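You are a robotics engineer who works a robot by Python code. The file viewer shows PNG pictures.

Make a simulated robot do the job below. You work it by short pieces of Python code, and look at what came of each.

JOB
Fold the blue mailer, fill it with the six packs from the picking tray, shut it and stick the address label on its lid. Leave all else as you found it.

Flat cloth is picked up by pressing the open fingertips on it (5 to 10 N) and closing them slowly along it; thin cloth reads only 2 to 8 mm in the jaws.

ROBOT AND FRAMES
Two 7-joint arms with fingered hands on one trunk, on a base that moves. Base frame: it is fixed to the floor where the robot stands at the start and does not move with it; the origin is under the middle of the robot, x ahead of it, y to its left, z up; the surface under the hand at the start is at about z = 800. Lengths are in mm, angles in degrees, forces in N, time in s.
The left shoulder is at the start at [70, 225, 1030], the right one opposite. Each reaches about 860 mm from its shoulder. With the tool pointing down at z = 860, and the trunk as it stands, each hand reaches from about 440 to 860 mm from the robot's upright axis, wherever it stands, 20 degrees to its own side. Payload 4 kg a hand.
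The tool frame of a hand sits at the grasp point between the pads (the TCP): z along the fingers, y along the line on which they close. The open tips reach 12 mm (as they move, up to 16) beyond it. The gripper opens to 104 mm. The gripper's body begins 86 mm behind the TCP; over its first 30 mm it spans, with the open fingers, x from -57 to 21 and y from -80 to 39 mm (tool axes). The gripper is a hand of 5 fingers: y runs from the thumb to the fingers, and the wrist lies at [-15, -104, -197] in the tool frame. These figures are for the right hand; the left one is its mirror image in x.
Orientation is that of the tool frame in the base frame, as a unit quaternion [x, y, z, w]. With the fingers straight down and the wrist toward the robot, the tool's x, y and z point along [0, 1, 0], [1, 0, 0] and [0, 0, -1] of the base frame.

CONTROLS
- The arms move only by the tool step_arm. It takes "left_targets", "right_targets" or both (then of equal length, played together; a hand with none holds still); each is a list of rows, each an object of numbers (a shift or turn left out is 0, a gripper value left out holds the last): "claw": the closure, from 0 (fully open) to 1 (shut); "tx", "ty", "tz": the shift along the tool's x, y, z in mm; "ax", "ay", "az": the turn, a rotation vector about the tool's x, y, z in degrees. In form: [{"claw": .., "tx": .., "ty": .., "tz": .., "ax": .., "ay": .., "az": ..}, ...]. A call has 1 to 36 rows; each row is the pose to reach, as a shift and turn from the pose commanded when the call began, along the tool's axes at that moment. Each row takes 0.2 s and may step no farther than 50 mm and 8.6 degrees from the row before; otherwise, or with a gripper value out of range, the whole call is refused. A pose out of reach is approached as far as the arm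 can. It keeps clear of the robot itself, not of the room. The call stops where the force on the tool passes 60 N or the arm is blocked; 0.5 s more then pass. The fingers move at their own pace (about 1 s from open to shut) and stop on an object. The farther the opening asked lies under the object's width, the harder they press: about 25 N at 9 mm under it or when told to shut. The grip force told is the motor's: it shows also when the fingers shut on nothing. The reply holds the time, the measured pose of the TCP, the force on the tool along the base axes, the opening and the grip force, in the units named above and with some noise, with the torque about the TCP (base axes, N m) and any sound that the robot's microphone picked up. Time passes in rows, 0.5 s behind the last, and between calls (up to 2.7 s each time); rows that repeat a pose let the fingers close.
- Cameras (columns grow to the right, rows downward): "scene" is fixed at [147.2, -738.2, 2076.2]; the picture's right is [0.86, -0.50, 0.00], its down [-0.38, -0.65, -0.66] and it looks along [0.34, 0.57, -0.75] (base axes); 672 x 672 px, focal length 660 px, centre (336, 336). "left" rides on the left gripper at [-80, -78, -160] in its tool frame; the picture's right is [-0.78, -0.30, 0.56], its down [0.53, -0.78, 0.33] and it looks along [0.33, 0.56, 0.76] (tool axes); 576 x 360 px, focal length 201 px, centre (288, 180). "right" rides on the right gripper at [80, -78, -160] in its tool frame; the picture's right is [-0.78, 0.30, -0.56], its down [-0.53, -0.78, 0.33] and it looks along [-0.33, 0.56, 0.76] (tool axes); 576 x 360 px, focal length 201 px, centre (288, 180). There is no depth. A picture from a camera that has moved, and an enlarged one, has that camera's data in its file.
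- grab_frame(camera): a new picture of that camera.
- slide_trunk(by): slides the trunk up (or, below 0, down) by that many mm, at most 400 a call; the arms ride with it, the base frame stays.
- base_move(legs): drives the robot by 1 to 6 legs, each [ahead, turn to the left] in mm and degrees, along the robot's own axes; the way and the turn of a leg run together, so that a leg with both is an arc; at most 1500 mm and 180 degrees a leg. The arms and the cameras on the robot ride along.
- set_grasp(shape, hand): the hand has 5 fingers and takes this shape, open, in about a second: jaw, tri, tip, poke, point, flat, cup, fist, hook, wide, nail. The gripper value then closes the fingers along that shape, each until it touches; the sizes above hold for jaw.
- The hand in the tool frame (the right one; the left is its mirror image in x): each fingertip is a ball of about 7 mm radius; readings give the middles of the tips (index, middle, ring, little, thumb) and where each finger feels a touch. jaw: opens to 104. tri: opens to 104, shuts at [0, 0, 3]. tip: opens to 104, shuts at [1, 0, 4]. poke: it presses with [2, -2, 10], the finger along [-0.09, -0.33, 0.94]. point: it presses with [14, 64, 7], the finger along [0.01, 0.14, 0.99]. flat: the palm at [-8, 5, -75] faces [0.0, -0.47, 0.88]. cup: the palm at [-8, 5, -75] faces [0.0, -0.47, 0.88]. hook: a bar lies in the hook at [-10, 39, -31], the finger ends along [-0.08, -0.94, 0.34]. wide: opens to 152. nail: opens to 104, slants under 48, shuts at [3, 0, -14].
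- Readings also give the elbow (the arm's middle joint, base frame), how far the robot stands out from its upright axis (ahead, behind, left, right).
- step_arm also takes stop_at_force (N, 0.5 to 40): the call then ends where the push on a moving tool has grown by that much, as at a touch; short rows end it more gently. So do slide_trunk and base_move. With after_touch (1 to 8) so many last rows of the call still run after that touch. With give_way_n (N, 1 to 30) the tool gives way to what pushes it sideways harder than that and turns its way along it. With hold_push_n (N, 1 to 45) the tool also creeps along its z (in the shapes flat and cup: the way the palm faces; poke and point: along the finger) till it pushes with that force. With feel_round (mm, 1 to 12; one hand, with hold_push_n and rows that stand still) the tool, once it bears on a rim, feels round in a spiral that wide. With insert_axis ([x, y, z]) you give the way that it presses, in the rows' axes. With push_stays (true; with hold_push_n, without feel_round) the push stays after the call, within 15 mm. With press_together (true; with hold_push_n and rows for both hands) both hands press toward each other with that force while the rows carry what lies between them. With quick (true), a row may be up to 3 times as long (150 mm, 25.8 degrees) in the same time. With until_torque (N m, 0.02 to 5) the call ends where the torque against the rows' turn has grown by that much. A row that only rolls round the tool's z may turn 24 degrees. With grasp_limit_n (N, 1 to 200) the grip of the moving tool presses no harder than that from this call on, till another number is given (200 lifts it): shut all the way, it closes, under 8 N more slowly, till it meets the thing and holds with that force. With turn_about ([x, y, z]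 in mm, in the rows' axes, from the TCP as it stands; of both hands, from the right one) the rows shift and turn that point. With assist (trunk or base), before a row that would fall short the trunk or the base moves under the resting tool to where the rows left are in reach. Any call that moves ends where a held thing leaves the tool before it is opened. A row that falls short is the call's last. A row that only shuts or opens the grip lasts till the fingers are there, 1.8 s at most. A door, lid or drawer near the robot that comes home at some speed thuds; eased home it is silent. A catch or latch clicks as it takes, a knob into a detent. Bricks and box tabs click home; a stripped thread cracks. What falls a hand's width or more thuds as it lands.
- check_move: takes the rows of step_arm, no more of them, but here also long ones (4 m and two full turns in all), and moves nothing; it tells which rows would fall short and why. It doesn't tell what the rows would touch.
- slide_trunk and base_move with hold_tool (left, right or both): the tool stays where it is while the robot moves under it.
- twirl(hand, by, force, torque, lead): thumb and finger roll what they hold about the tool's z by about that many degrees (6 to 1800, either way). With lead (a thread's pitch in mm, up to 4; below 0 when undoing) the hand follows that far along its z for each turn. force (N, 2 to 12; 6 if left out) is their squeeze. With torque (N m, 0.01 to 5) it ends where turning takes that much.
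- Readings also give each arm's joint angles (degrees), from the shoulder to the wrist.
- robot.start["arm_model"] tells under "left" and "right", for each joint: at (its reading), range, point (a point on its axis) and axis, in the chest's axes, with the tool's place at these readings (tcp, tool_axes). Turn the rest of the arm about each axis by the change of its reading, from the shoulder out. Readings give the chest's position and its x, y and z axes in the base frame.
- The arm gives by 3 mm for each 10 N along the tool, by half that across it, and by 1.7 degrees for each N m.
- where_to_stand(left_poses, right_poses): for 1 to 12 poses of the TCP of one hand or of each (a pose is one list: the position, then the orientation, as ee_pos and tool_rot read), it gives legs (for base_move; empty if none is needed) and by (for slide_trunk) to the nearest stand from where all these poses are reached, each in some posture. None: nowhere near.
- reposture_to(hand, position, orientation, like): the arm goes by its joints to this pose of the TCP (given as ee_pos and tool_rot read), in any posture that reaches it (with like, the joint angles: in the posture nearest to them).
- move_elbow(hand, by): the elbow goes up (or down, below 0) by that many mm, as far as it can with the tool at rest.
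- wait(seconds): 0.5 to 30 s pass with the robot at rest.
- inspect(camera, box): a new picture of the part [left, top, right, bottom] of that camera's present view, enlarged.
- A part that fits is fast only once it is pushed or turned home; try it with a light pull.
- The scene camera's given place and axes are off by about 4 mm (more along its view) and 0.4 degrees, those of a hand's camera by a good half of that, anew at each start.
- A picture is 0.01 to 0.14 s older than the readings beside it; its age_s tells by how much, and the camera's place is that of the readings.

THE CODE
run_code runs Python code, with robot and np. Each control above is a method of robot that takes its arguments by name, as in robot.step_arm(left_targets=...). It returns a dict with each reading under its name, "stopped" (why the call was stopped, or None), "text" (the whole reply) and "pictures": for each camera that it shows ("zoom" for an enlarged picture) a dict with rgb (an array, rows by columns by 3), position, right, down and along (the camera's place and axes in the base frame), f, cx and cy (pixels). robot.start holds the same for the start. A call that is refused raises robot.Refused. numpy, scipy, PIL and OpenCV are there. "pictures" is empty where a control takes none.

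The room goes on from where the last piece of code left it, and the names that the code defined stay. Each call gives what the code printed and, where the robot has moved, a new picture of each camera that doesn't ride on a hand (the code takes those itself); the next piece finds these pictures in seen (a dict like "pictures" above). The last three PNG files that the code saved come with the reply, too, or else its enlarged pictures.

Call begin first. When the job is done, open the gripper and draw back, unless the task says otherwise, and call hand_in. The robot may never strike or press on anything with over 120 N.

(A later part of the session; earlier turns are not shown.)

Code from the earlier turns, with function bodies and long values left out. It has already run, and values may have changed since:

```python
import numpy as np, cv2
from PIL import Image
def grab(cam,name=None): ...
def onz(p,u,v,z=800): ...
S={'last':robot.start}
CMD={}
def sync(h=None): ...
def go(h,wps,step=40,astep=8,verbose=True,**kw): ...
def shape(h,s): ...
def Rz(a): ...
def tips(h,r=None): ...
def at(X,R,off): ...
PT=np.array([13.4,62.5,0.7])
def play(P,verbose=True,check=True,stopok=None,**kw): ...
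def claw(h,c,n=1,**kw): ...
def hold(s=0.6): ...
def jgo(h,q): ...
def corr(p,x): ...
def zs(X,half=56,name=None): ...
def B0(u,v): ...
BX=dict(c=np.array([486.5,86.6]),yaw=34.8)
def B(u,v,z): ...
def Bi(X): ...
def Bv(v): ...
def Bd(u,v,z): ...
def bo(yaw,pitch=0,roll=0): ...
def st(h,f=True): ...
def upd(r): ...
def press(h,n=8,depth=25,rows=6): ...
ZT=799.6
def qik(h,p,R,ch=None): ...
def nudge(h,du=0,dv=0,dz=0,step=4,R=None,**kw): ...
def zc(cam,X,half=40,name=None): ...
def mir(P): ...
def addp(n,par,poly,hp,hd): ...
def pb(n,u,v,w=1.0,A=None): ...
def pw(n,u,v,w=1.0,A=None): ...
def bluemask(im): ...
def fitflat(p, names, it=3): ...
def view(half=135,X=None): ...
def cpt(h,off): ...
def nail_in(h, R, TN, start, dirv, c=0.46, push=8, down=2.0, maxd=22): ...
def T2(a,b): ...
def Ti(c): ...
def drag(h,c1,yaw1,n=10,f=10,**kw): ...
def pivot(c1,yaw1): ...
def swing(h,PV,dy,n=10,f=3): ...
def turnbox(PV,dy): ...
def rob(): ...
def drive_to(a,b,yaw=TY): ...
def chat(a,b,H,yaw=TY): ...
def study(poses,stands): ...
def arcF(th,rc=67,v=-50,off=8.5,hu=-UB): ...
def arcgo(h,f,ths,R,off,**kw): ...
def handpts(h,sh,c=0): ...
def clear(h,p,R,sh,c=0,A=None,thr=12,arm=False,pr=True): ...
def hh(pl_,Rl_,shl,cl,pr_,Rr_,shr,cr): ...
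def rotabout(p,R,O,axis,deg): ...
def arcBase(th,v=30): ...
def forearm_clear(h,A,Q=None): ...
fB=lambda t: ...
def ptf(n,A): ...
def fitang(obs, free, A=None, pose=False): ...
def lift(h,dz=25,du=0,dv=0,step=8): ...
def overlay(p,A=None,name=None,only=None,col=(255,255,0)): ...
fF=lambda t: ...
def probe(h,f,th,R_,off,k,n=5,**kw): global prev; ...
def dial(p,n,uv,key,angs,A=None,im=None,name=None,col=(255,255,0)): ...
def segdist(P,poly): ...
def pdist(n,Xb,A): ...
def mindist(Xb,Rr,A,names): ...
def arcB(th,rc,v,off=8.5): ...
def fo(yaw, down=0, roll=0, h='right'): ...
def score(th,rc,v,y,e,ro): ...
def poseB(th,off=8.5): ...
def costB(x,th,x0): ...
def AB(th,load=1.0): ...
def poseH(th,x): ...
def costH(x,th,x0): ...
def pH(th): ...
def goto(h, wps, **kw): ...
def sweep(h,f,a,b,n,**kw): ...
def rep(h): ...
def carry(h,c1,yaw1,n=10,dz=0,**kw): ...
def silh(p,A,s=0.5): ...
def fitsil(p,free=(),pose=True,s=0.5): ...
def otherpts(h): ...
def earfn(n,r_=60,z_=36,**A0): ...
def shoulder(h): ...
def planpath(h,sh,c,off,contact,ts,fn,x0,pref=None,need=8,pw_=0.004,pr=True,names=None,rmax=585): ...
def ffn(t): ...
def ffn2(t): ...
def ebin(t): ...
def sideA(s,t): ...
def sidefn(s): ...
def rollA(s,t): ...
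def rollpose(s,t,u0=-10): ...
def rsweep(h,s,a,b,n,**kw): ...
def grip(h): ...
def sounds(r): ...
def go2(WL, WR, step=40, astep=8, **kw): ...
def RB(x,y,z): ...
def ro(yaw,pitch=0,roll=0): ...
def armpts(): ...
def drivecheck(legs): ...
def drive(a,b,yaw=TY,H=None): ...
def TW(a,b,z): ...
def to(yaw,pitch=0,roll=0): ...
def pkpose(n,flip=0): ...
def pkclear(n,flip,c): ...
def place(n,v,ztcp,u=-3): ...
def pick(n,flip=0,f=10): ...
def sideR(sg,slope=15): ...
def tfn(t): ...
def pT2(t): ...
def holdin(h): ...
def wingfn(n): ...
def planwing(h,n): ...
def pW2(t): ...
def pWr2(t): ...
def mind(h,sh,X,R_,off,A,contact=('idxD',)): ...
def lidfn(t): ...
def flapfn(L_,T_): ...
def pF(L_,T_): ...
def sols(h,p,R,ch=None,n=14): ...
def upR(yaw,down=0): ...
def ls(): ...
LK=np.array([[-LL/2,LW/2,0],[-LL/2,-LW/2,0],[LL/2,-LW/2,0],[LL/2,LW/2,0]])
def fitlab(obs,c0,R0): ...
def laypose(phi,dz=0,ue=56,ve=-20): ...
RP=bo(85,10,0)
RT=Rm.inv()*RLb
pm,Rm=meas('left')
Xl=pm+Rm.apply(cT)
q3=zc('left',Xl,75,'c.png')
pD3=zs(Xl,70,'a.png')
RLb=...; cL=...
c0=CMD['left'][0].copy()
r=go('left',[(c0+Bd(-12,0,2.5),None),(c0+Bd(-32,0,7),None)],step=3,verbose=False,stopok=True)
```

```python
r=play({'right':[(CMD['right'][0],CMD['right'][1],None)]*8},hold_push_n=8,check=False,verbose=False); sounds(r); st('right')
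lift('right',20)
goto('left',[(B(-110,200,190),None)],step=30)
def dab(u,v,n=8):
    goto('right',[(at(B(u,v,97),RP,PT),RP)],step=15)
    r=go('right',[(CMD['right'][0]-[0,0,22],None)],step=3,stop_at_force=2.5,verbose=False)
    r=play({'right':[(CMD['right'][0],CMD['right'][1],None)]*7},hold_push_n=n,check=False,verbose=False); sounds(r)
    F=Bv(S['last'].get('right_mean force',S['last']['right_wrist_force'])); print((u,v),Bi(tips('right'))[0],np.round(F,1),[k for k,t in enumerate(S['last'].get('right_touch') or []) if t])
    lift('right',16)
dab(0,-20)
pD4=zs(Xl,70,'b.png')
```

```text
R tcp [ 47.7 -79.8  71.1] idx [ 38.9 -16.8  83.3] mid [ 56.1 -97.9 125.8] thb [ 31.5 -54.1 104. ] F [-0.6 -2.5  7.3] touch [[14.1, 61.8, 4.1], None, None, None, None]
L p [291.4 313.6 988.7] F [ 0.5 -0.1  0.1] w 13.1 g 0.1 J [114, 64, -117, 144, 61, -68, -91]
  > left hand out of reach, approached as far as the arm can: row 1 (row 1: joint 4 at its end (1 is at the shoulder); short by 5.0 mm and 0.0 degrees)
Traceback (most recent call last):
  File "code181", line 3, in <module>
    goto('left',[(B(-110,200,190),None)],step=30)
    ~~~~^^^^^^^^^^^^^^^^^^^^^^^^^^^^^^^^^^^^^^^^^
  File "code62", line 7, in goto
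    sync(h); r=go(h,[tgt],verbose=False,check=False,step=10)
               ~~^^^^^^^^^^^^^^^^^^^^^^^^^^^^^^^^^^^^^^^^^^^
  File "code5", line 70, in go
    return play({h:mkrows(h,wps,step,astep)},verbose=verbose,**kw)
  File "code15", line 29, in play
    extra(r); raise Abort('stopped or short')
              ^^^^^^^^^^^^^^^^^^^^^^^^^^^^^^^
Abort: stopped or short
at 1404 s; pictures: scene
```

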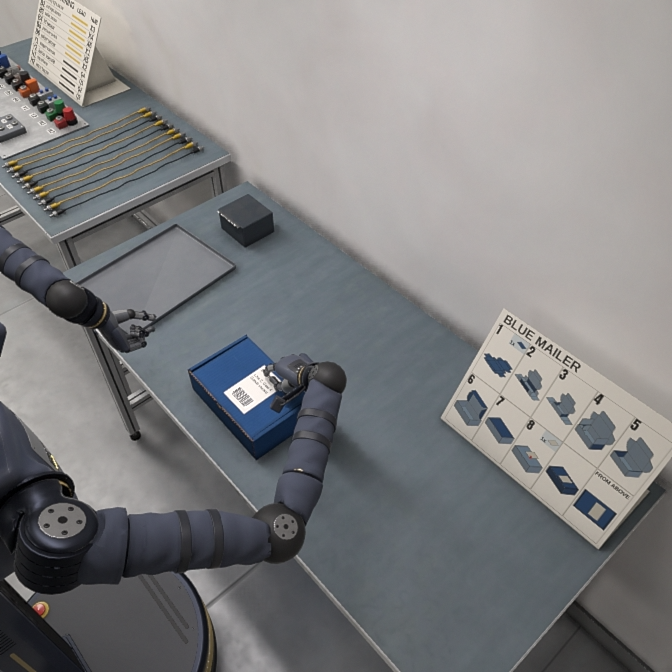

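```python
sync(); RP=bo(85,4,0)
def dab(u,v,n=8):
    goto('right',[(at(B(u,v,97),RP,PT),RP)],step=15)
    r=go('right',[(CMD['right'][0]-[0,0,24],None)],step=3,stop_at_force=2.5,verbose=False)
    r=play({'right':[(CMD['right'][0],CMD['right'][1],None)]*7},hold_push_n=n,check=False,verbose=False); sounds(r)
    F=Bv(S['last'].get('right_mean force',S['last']['right_wrist_force'])); print((u,v),Bi(tips('right'))[0],np.round(F,1),[k for k,t in enumerate(S['last'].get('right_touch') or []) if t])
    lift('right',16)
print(Bi(tips('right'))[0])
dab(0,-20,10)
pD4=zs(Xl,70,'a.png')
for u,v in [(-42,-20),(-44,6),(-44,-46),(0,-46),(44,-46),(44,6),(0,6)]: dab(u,v)
goto('right',[(at(B(0,-150,150),RP,PT),RP)],step=25)
pD5=zs(B(0,0,78),80,'b.png')
```

```text
[ 39.9 -15.5  98. ]
(0, -20) [ -2.  -20.3  82.5] [-0.1 -2.5  7.1] [0]
(-42, -20) [-42.  -17.2  80.9] [-0.2 -1.6  5.4] [0]
  !! off right [ 1.1  0.3 -4.9] 1.0
(-44, 6) [-45.1   7.   80.1] [ 0.2 -2.   5.5] [0]
(-44, -46) [-42.8 -45.   81.8] [-0.2 -2.3  6.3] [0]
(0, -46) [ -1.5 -44.9  82.6] [ 0.1 -1.5  6.2] [0]
  !! off right [-0.2  1.8 -4.7] 0.9
(44, -46) [ 43.  -46.2  83.6] [ 0.4 -2.1  5.6] [0]
(44, 6) [40.3  7.1 84.3] [ 0.3 -1.3  5.7] [0]
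(0, 6) [-3.3  9.6 82.9] [-0.1 -1.2  5.6] [0]
  !! off right [ 2.5 -1.  -5.1] 1.0
at 1453 s; pictures: scene, a.png, b.png
```

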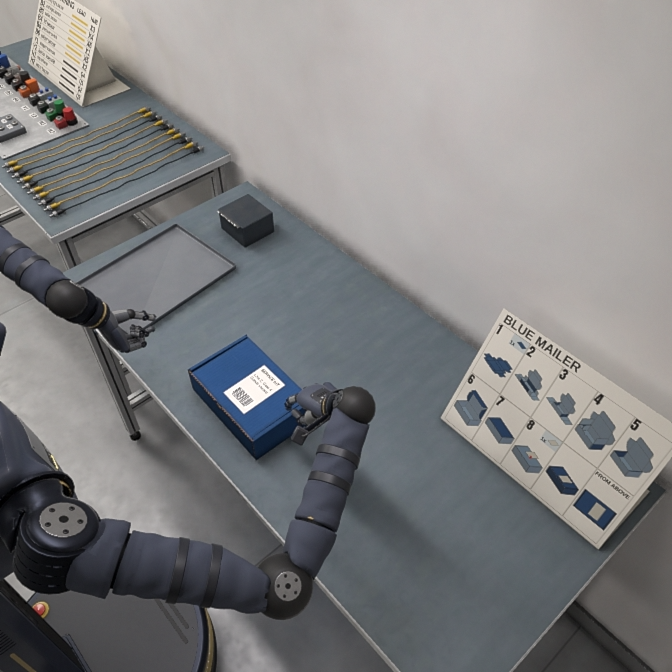

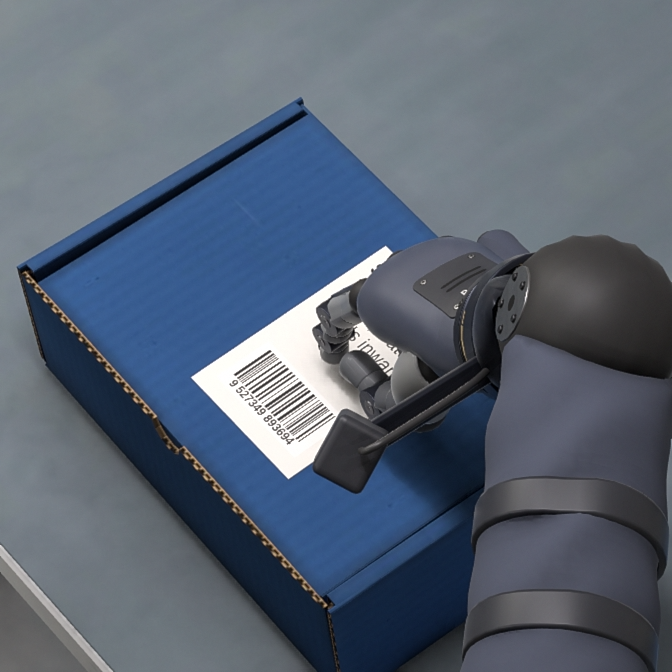

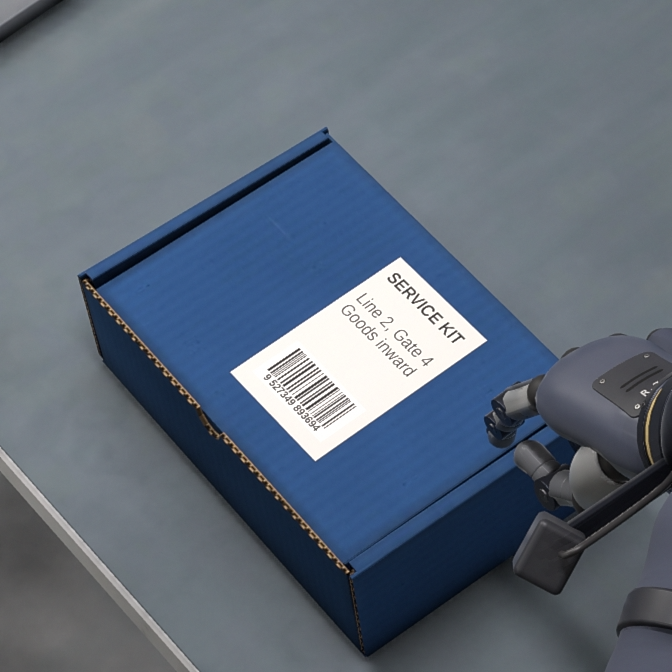

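```python
def labcorners(p):
    m=(p['rgb'].min(-1)>190).astype(np.uint8); n,lb,stt,_=cv2.connectedComponentsWithStats(m); k=1+stt[1:,4].argmax()
    c=cv2.convexHull(cv2.findNonZero((lb==k).astype(np.uint8))); X=np.array([Bi(onz(p,u+.5,v+.5,ZT+77.5))[:2] for u,v in c[:,0]],np.float32)
    return cv2.minAreaRect(X)
print(labcorners(pD5))
goto('right',[(at(B(20,-30,120),RP,PT),RP),(at(B(20,-30,97),RP,PT),RP)],step=20)
r=go('right',[(CMD['right'][0]-[0,0,24],None)],step=3,stop_at_force=1.5,verbose=False)
r=play({'right':[(CMD['right'][0],CMD['right'][1],None)]*4},hold_push_n=2,check=False,verbose=False); st('right')
c0=CMD['right'][0].copy()
r=play({'right':[(c0+Bd(0,2*k,0),CMD['right'][1],None) for k in range(1,9)]},hold_push_n=2,check=False,verbose=False); st('right')
lift('right',20)
goto('right',[(at(B(0,-150,150),RP,PT),RP)],step=25)
pD6=zs(B(0,0,78),80,'b.png'); print(labcorners(pD6))
```

```text
((2.751964569091797, -16.889087677001953), (116.27118682861328, 76.15291595458984), 1.6386076211929321)
R tcp [ 27.2 -94.1  80.8] idx [ 18.3 -30.5  85.4] mid [  36.  -105.9  137.2] thb [ 11.3 -64.8 110.6] F [-0.4 -1.   2.2] touch [[13.9, 63.2, 6.0], None, None, None, None]
R tcp [ 28.9 -76.9  80.7] idx [ 19.3 -13.5  85.4] mid [ 37.7 -88.3 137.1] thb [ 12.9 -47.5 110.4] F [-0.1 -0.7  1.8] touch [[12.8, 63.8, 4.9], None, None, None, None]
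((2.7530174255371094, -16.881546020507812), (116.28352355957031, 76.14238739013672), 1.650153398513794)
at 1464 s; pictures: scene, b.png
```

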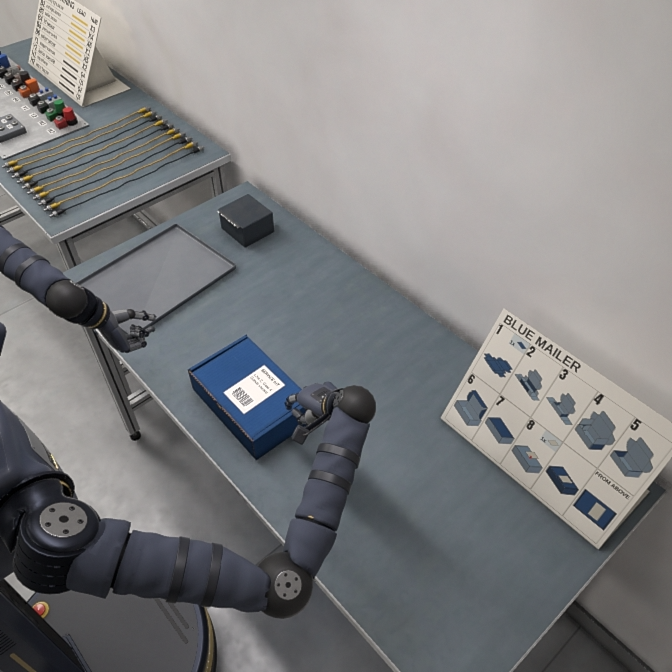

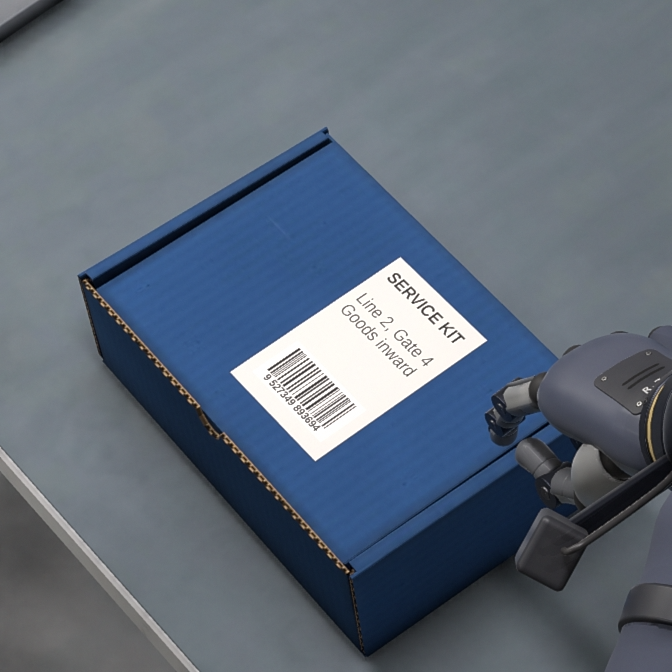

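```python
def dab2(u,v,n=13):
    goto('right',[(at(B(u,v,100),RP,PT),RP)],step=15)
    r=go('right',[(CMD['right'][0]-[0,0,26],None)],step=3,stop_at_force=2.5,verbose=False)
    r=play({'right':[(CMD['right'][0],CMD['right'][1],None)]*14},hold_push_n=n,check=False,verbose=False); sounds(r)
    print((u,v),Bi(tips('right'))[0],np.round(Bv(S['last']['right_wrist_force']),1))
    lift('right',20)
goto('right',[(at(B(2,-17,125),RP,PT),RP)],step=25)
for u,v in [(2,-18),(38,-18),(-36,-18)]: dab2(u,v)
goto('right',[(CMD['right'][0]+[0,0,50],None),(B(-20,-300,200),bo(55,10,0))],step=30)
goto('left',[(B(-40,260,220),None)],step=30)
shape('right','jaw'); shape('left','jaw')
claw('right',0,2); claw('left',0,2,grasp_limit_n=200)
r=upd(robot.base_move(legs=[[-220,0]])); sync(); print(r['stopped'],Ti(rob()[0]))
hold(20)
pE=zs(B(0,0,60),80,'b.png'); print(labcorners(pE))
pn=grab('scene'); s0=robot.start['pictures']['scene']['rgb']
Image.fromarray(s0).save('a.png')
d=np.abs(pn['rgb'].astype(int)-s0.astype(int)).max(-1); Image.fromarray(np.clip(d*3,0,255).astype(np.uint8)).save('c.png')
print(S['last']['left_gripper_width'],S['last']['right_gripper_width'])
```

```text
(2, -18) [  2.4 -14.   81.5] [-0.4 -6.3 12.2]
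  !! off right [ 0.1  1.7 -4.9] 1.7
(38, -18) [ 36.9 -17.8  83.2] [-1.  -3.5 12.2]
  !! off right [-0.8  0.9 -7.4] 1.6
(-36, -18) [-34.3 -15.8  83.7] [-0.  -3.9 10.6]
  !! off right [-0.3  1.2 -8.5] 1.7
None [-620.    28.2]
((2.7656784057617188, -16.751483917236328), (116.30156707763672, 76.2000503540039), 1.6405850648880005)
95.8 97.3
at 1518 s; pictures: scene, b.png, a.png, c.png
```

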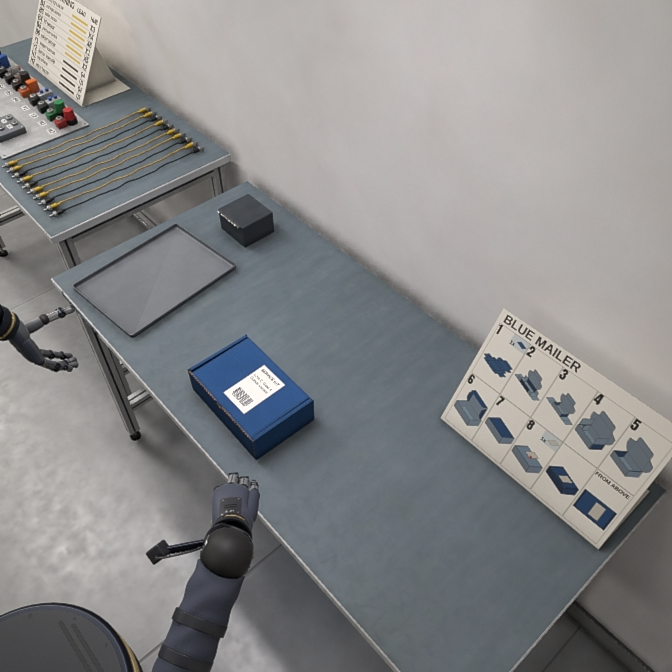

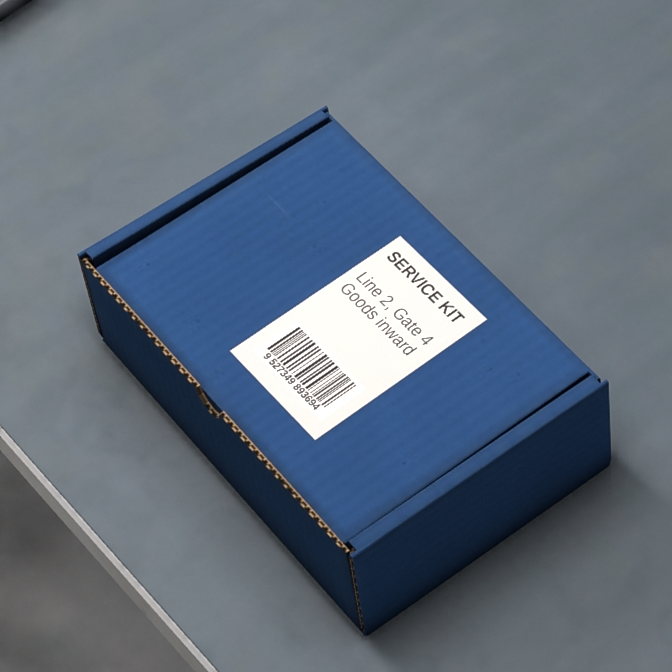

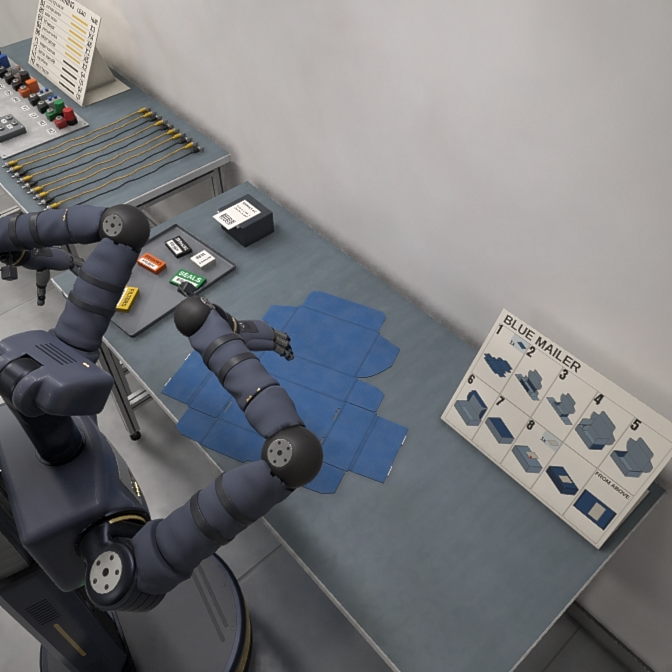

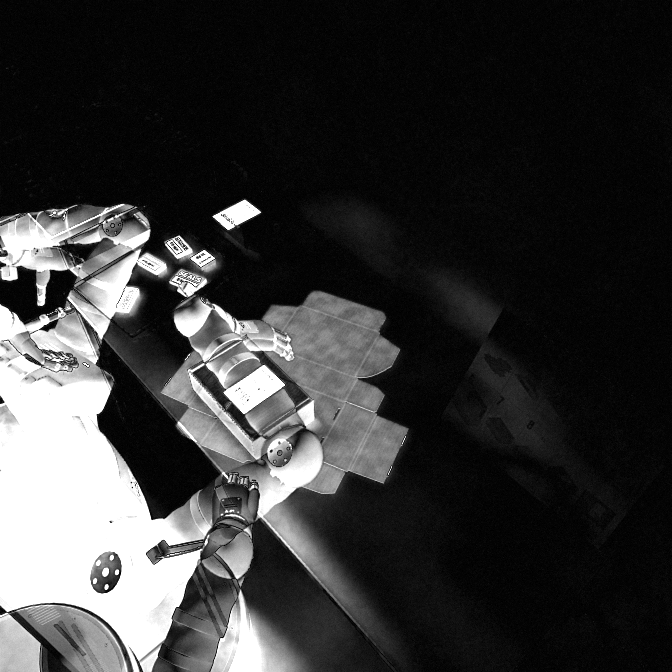

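Request:
hand_in()

```text
Handed in.
```

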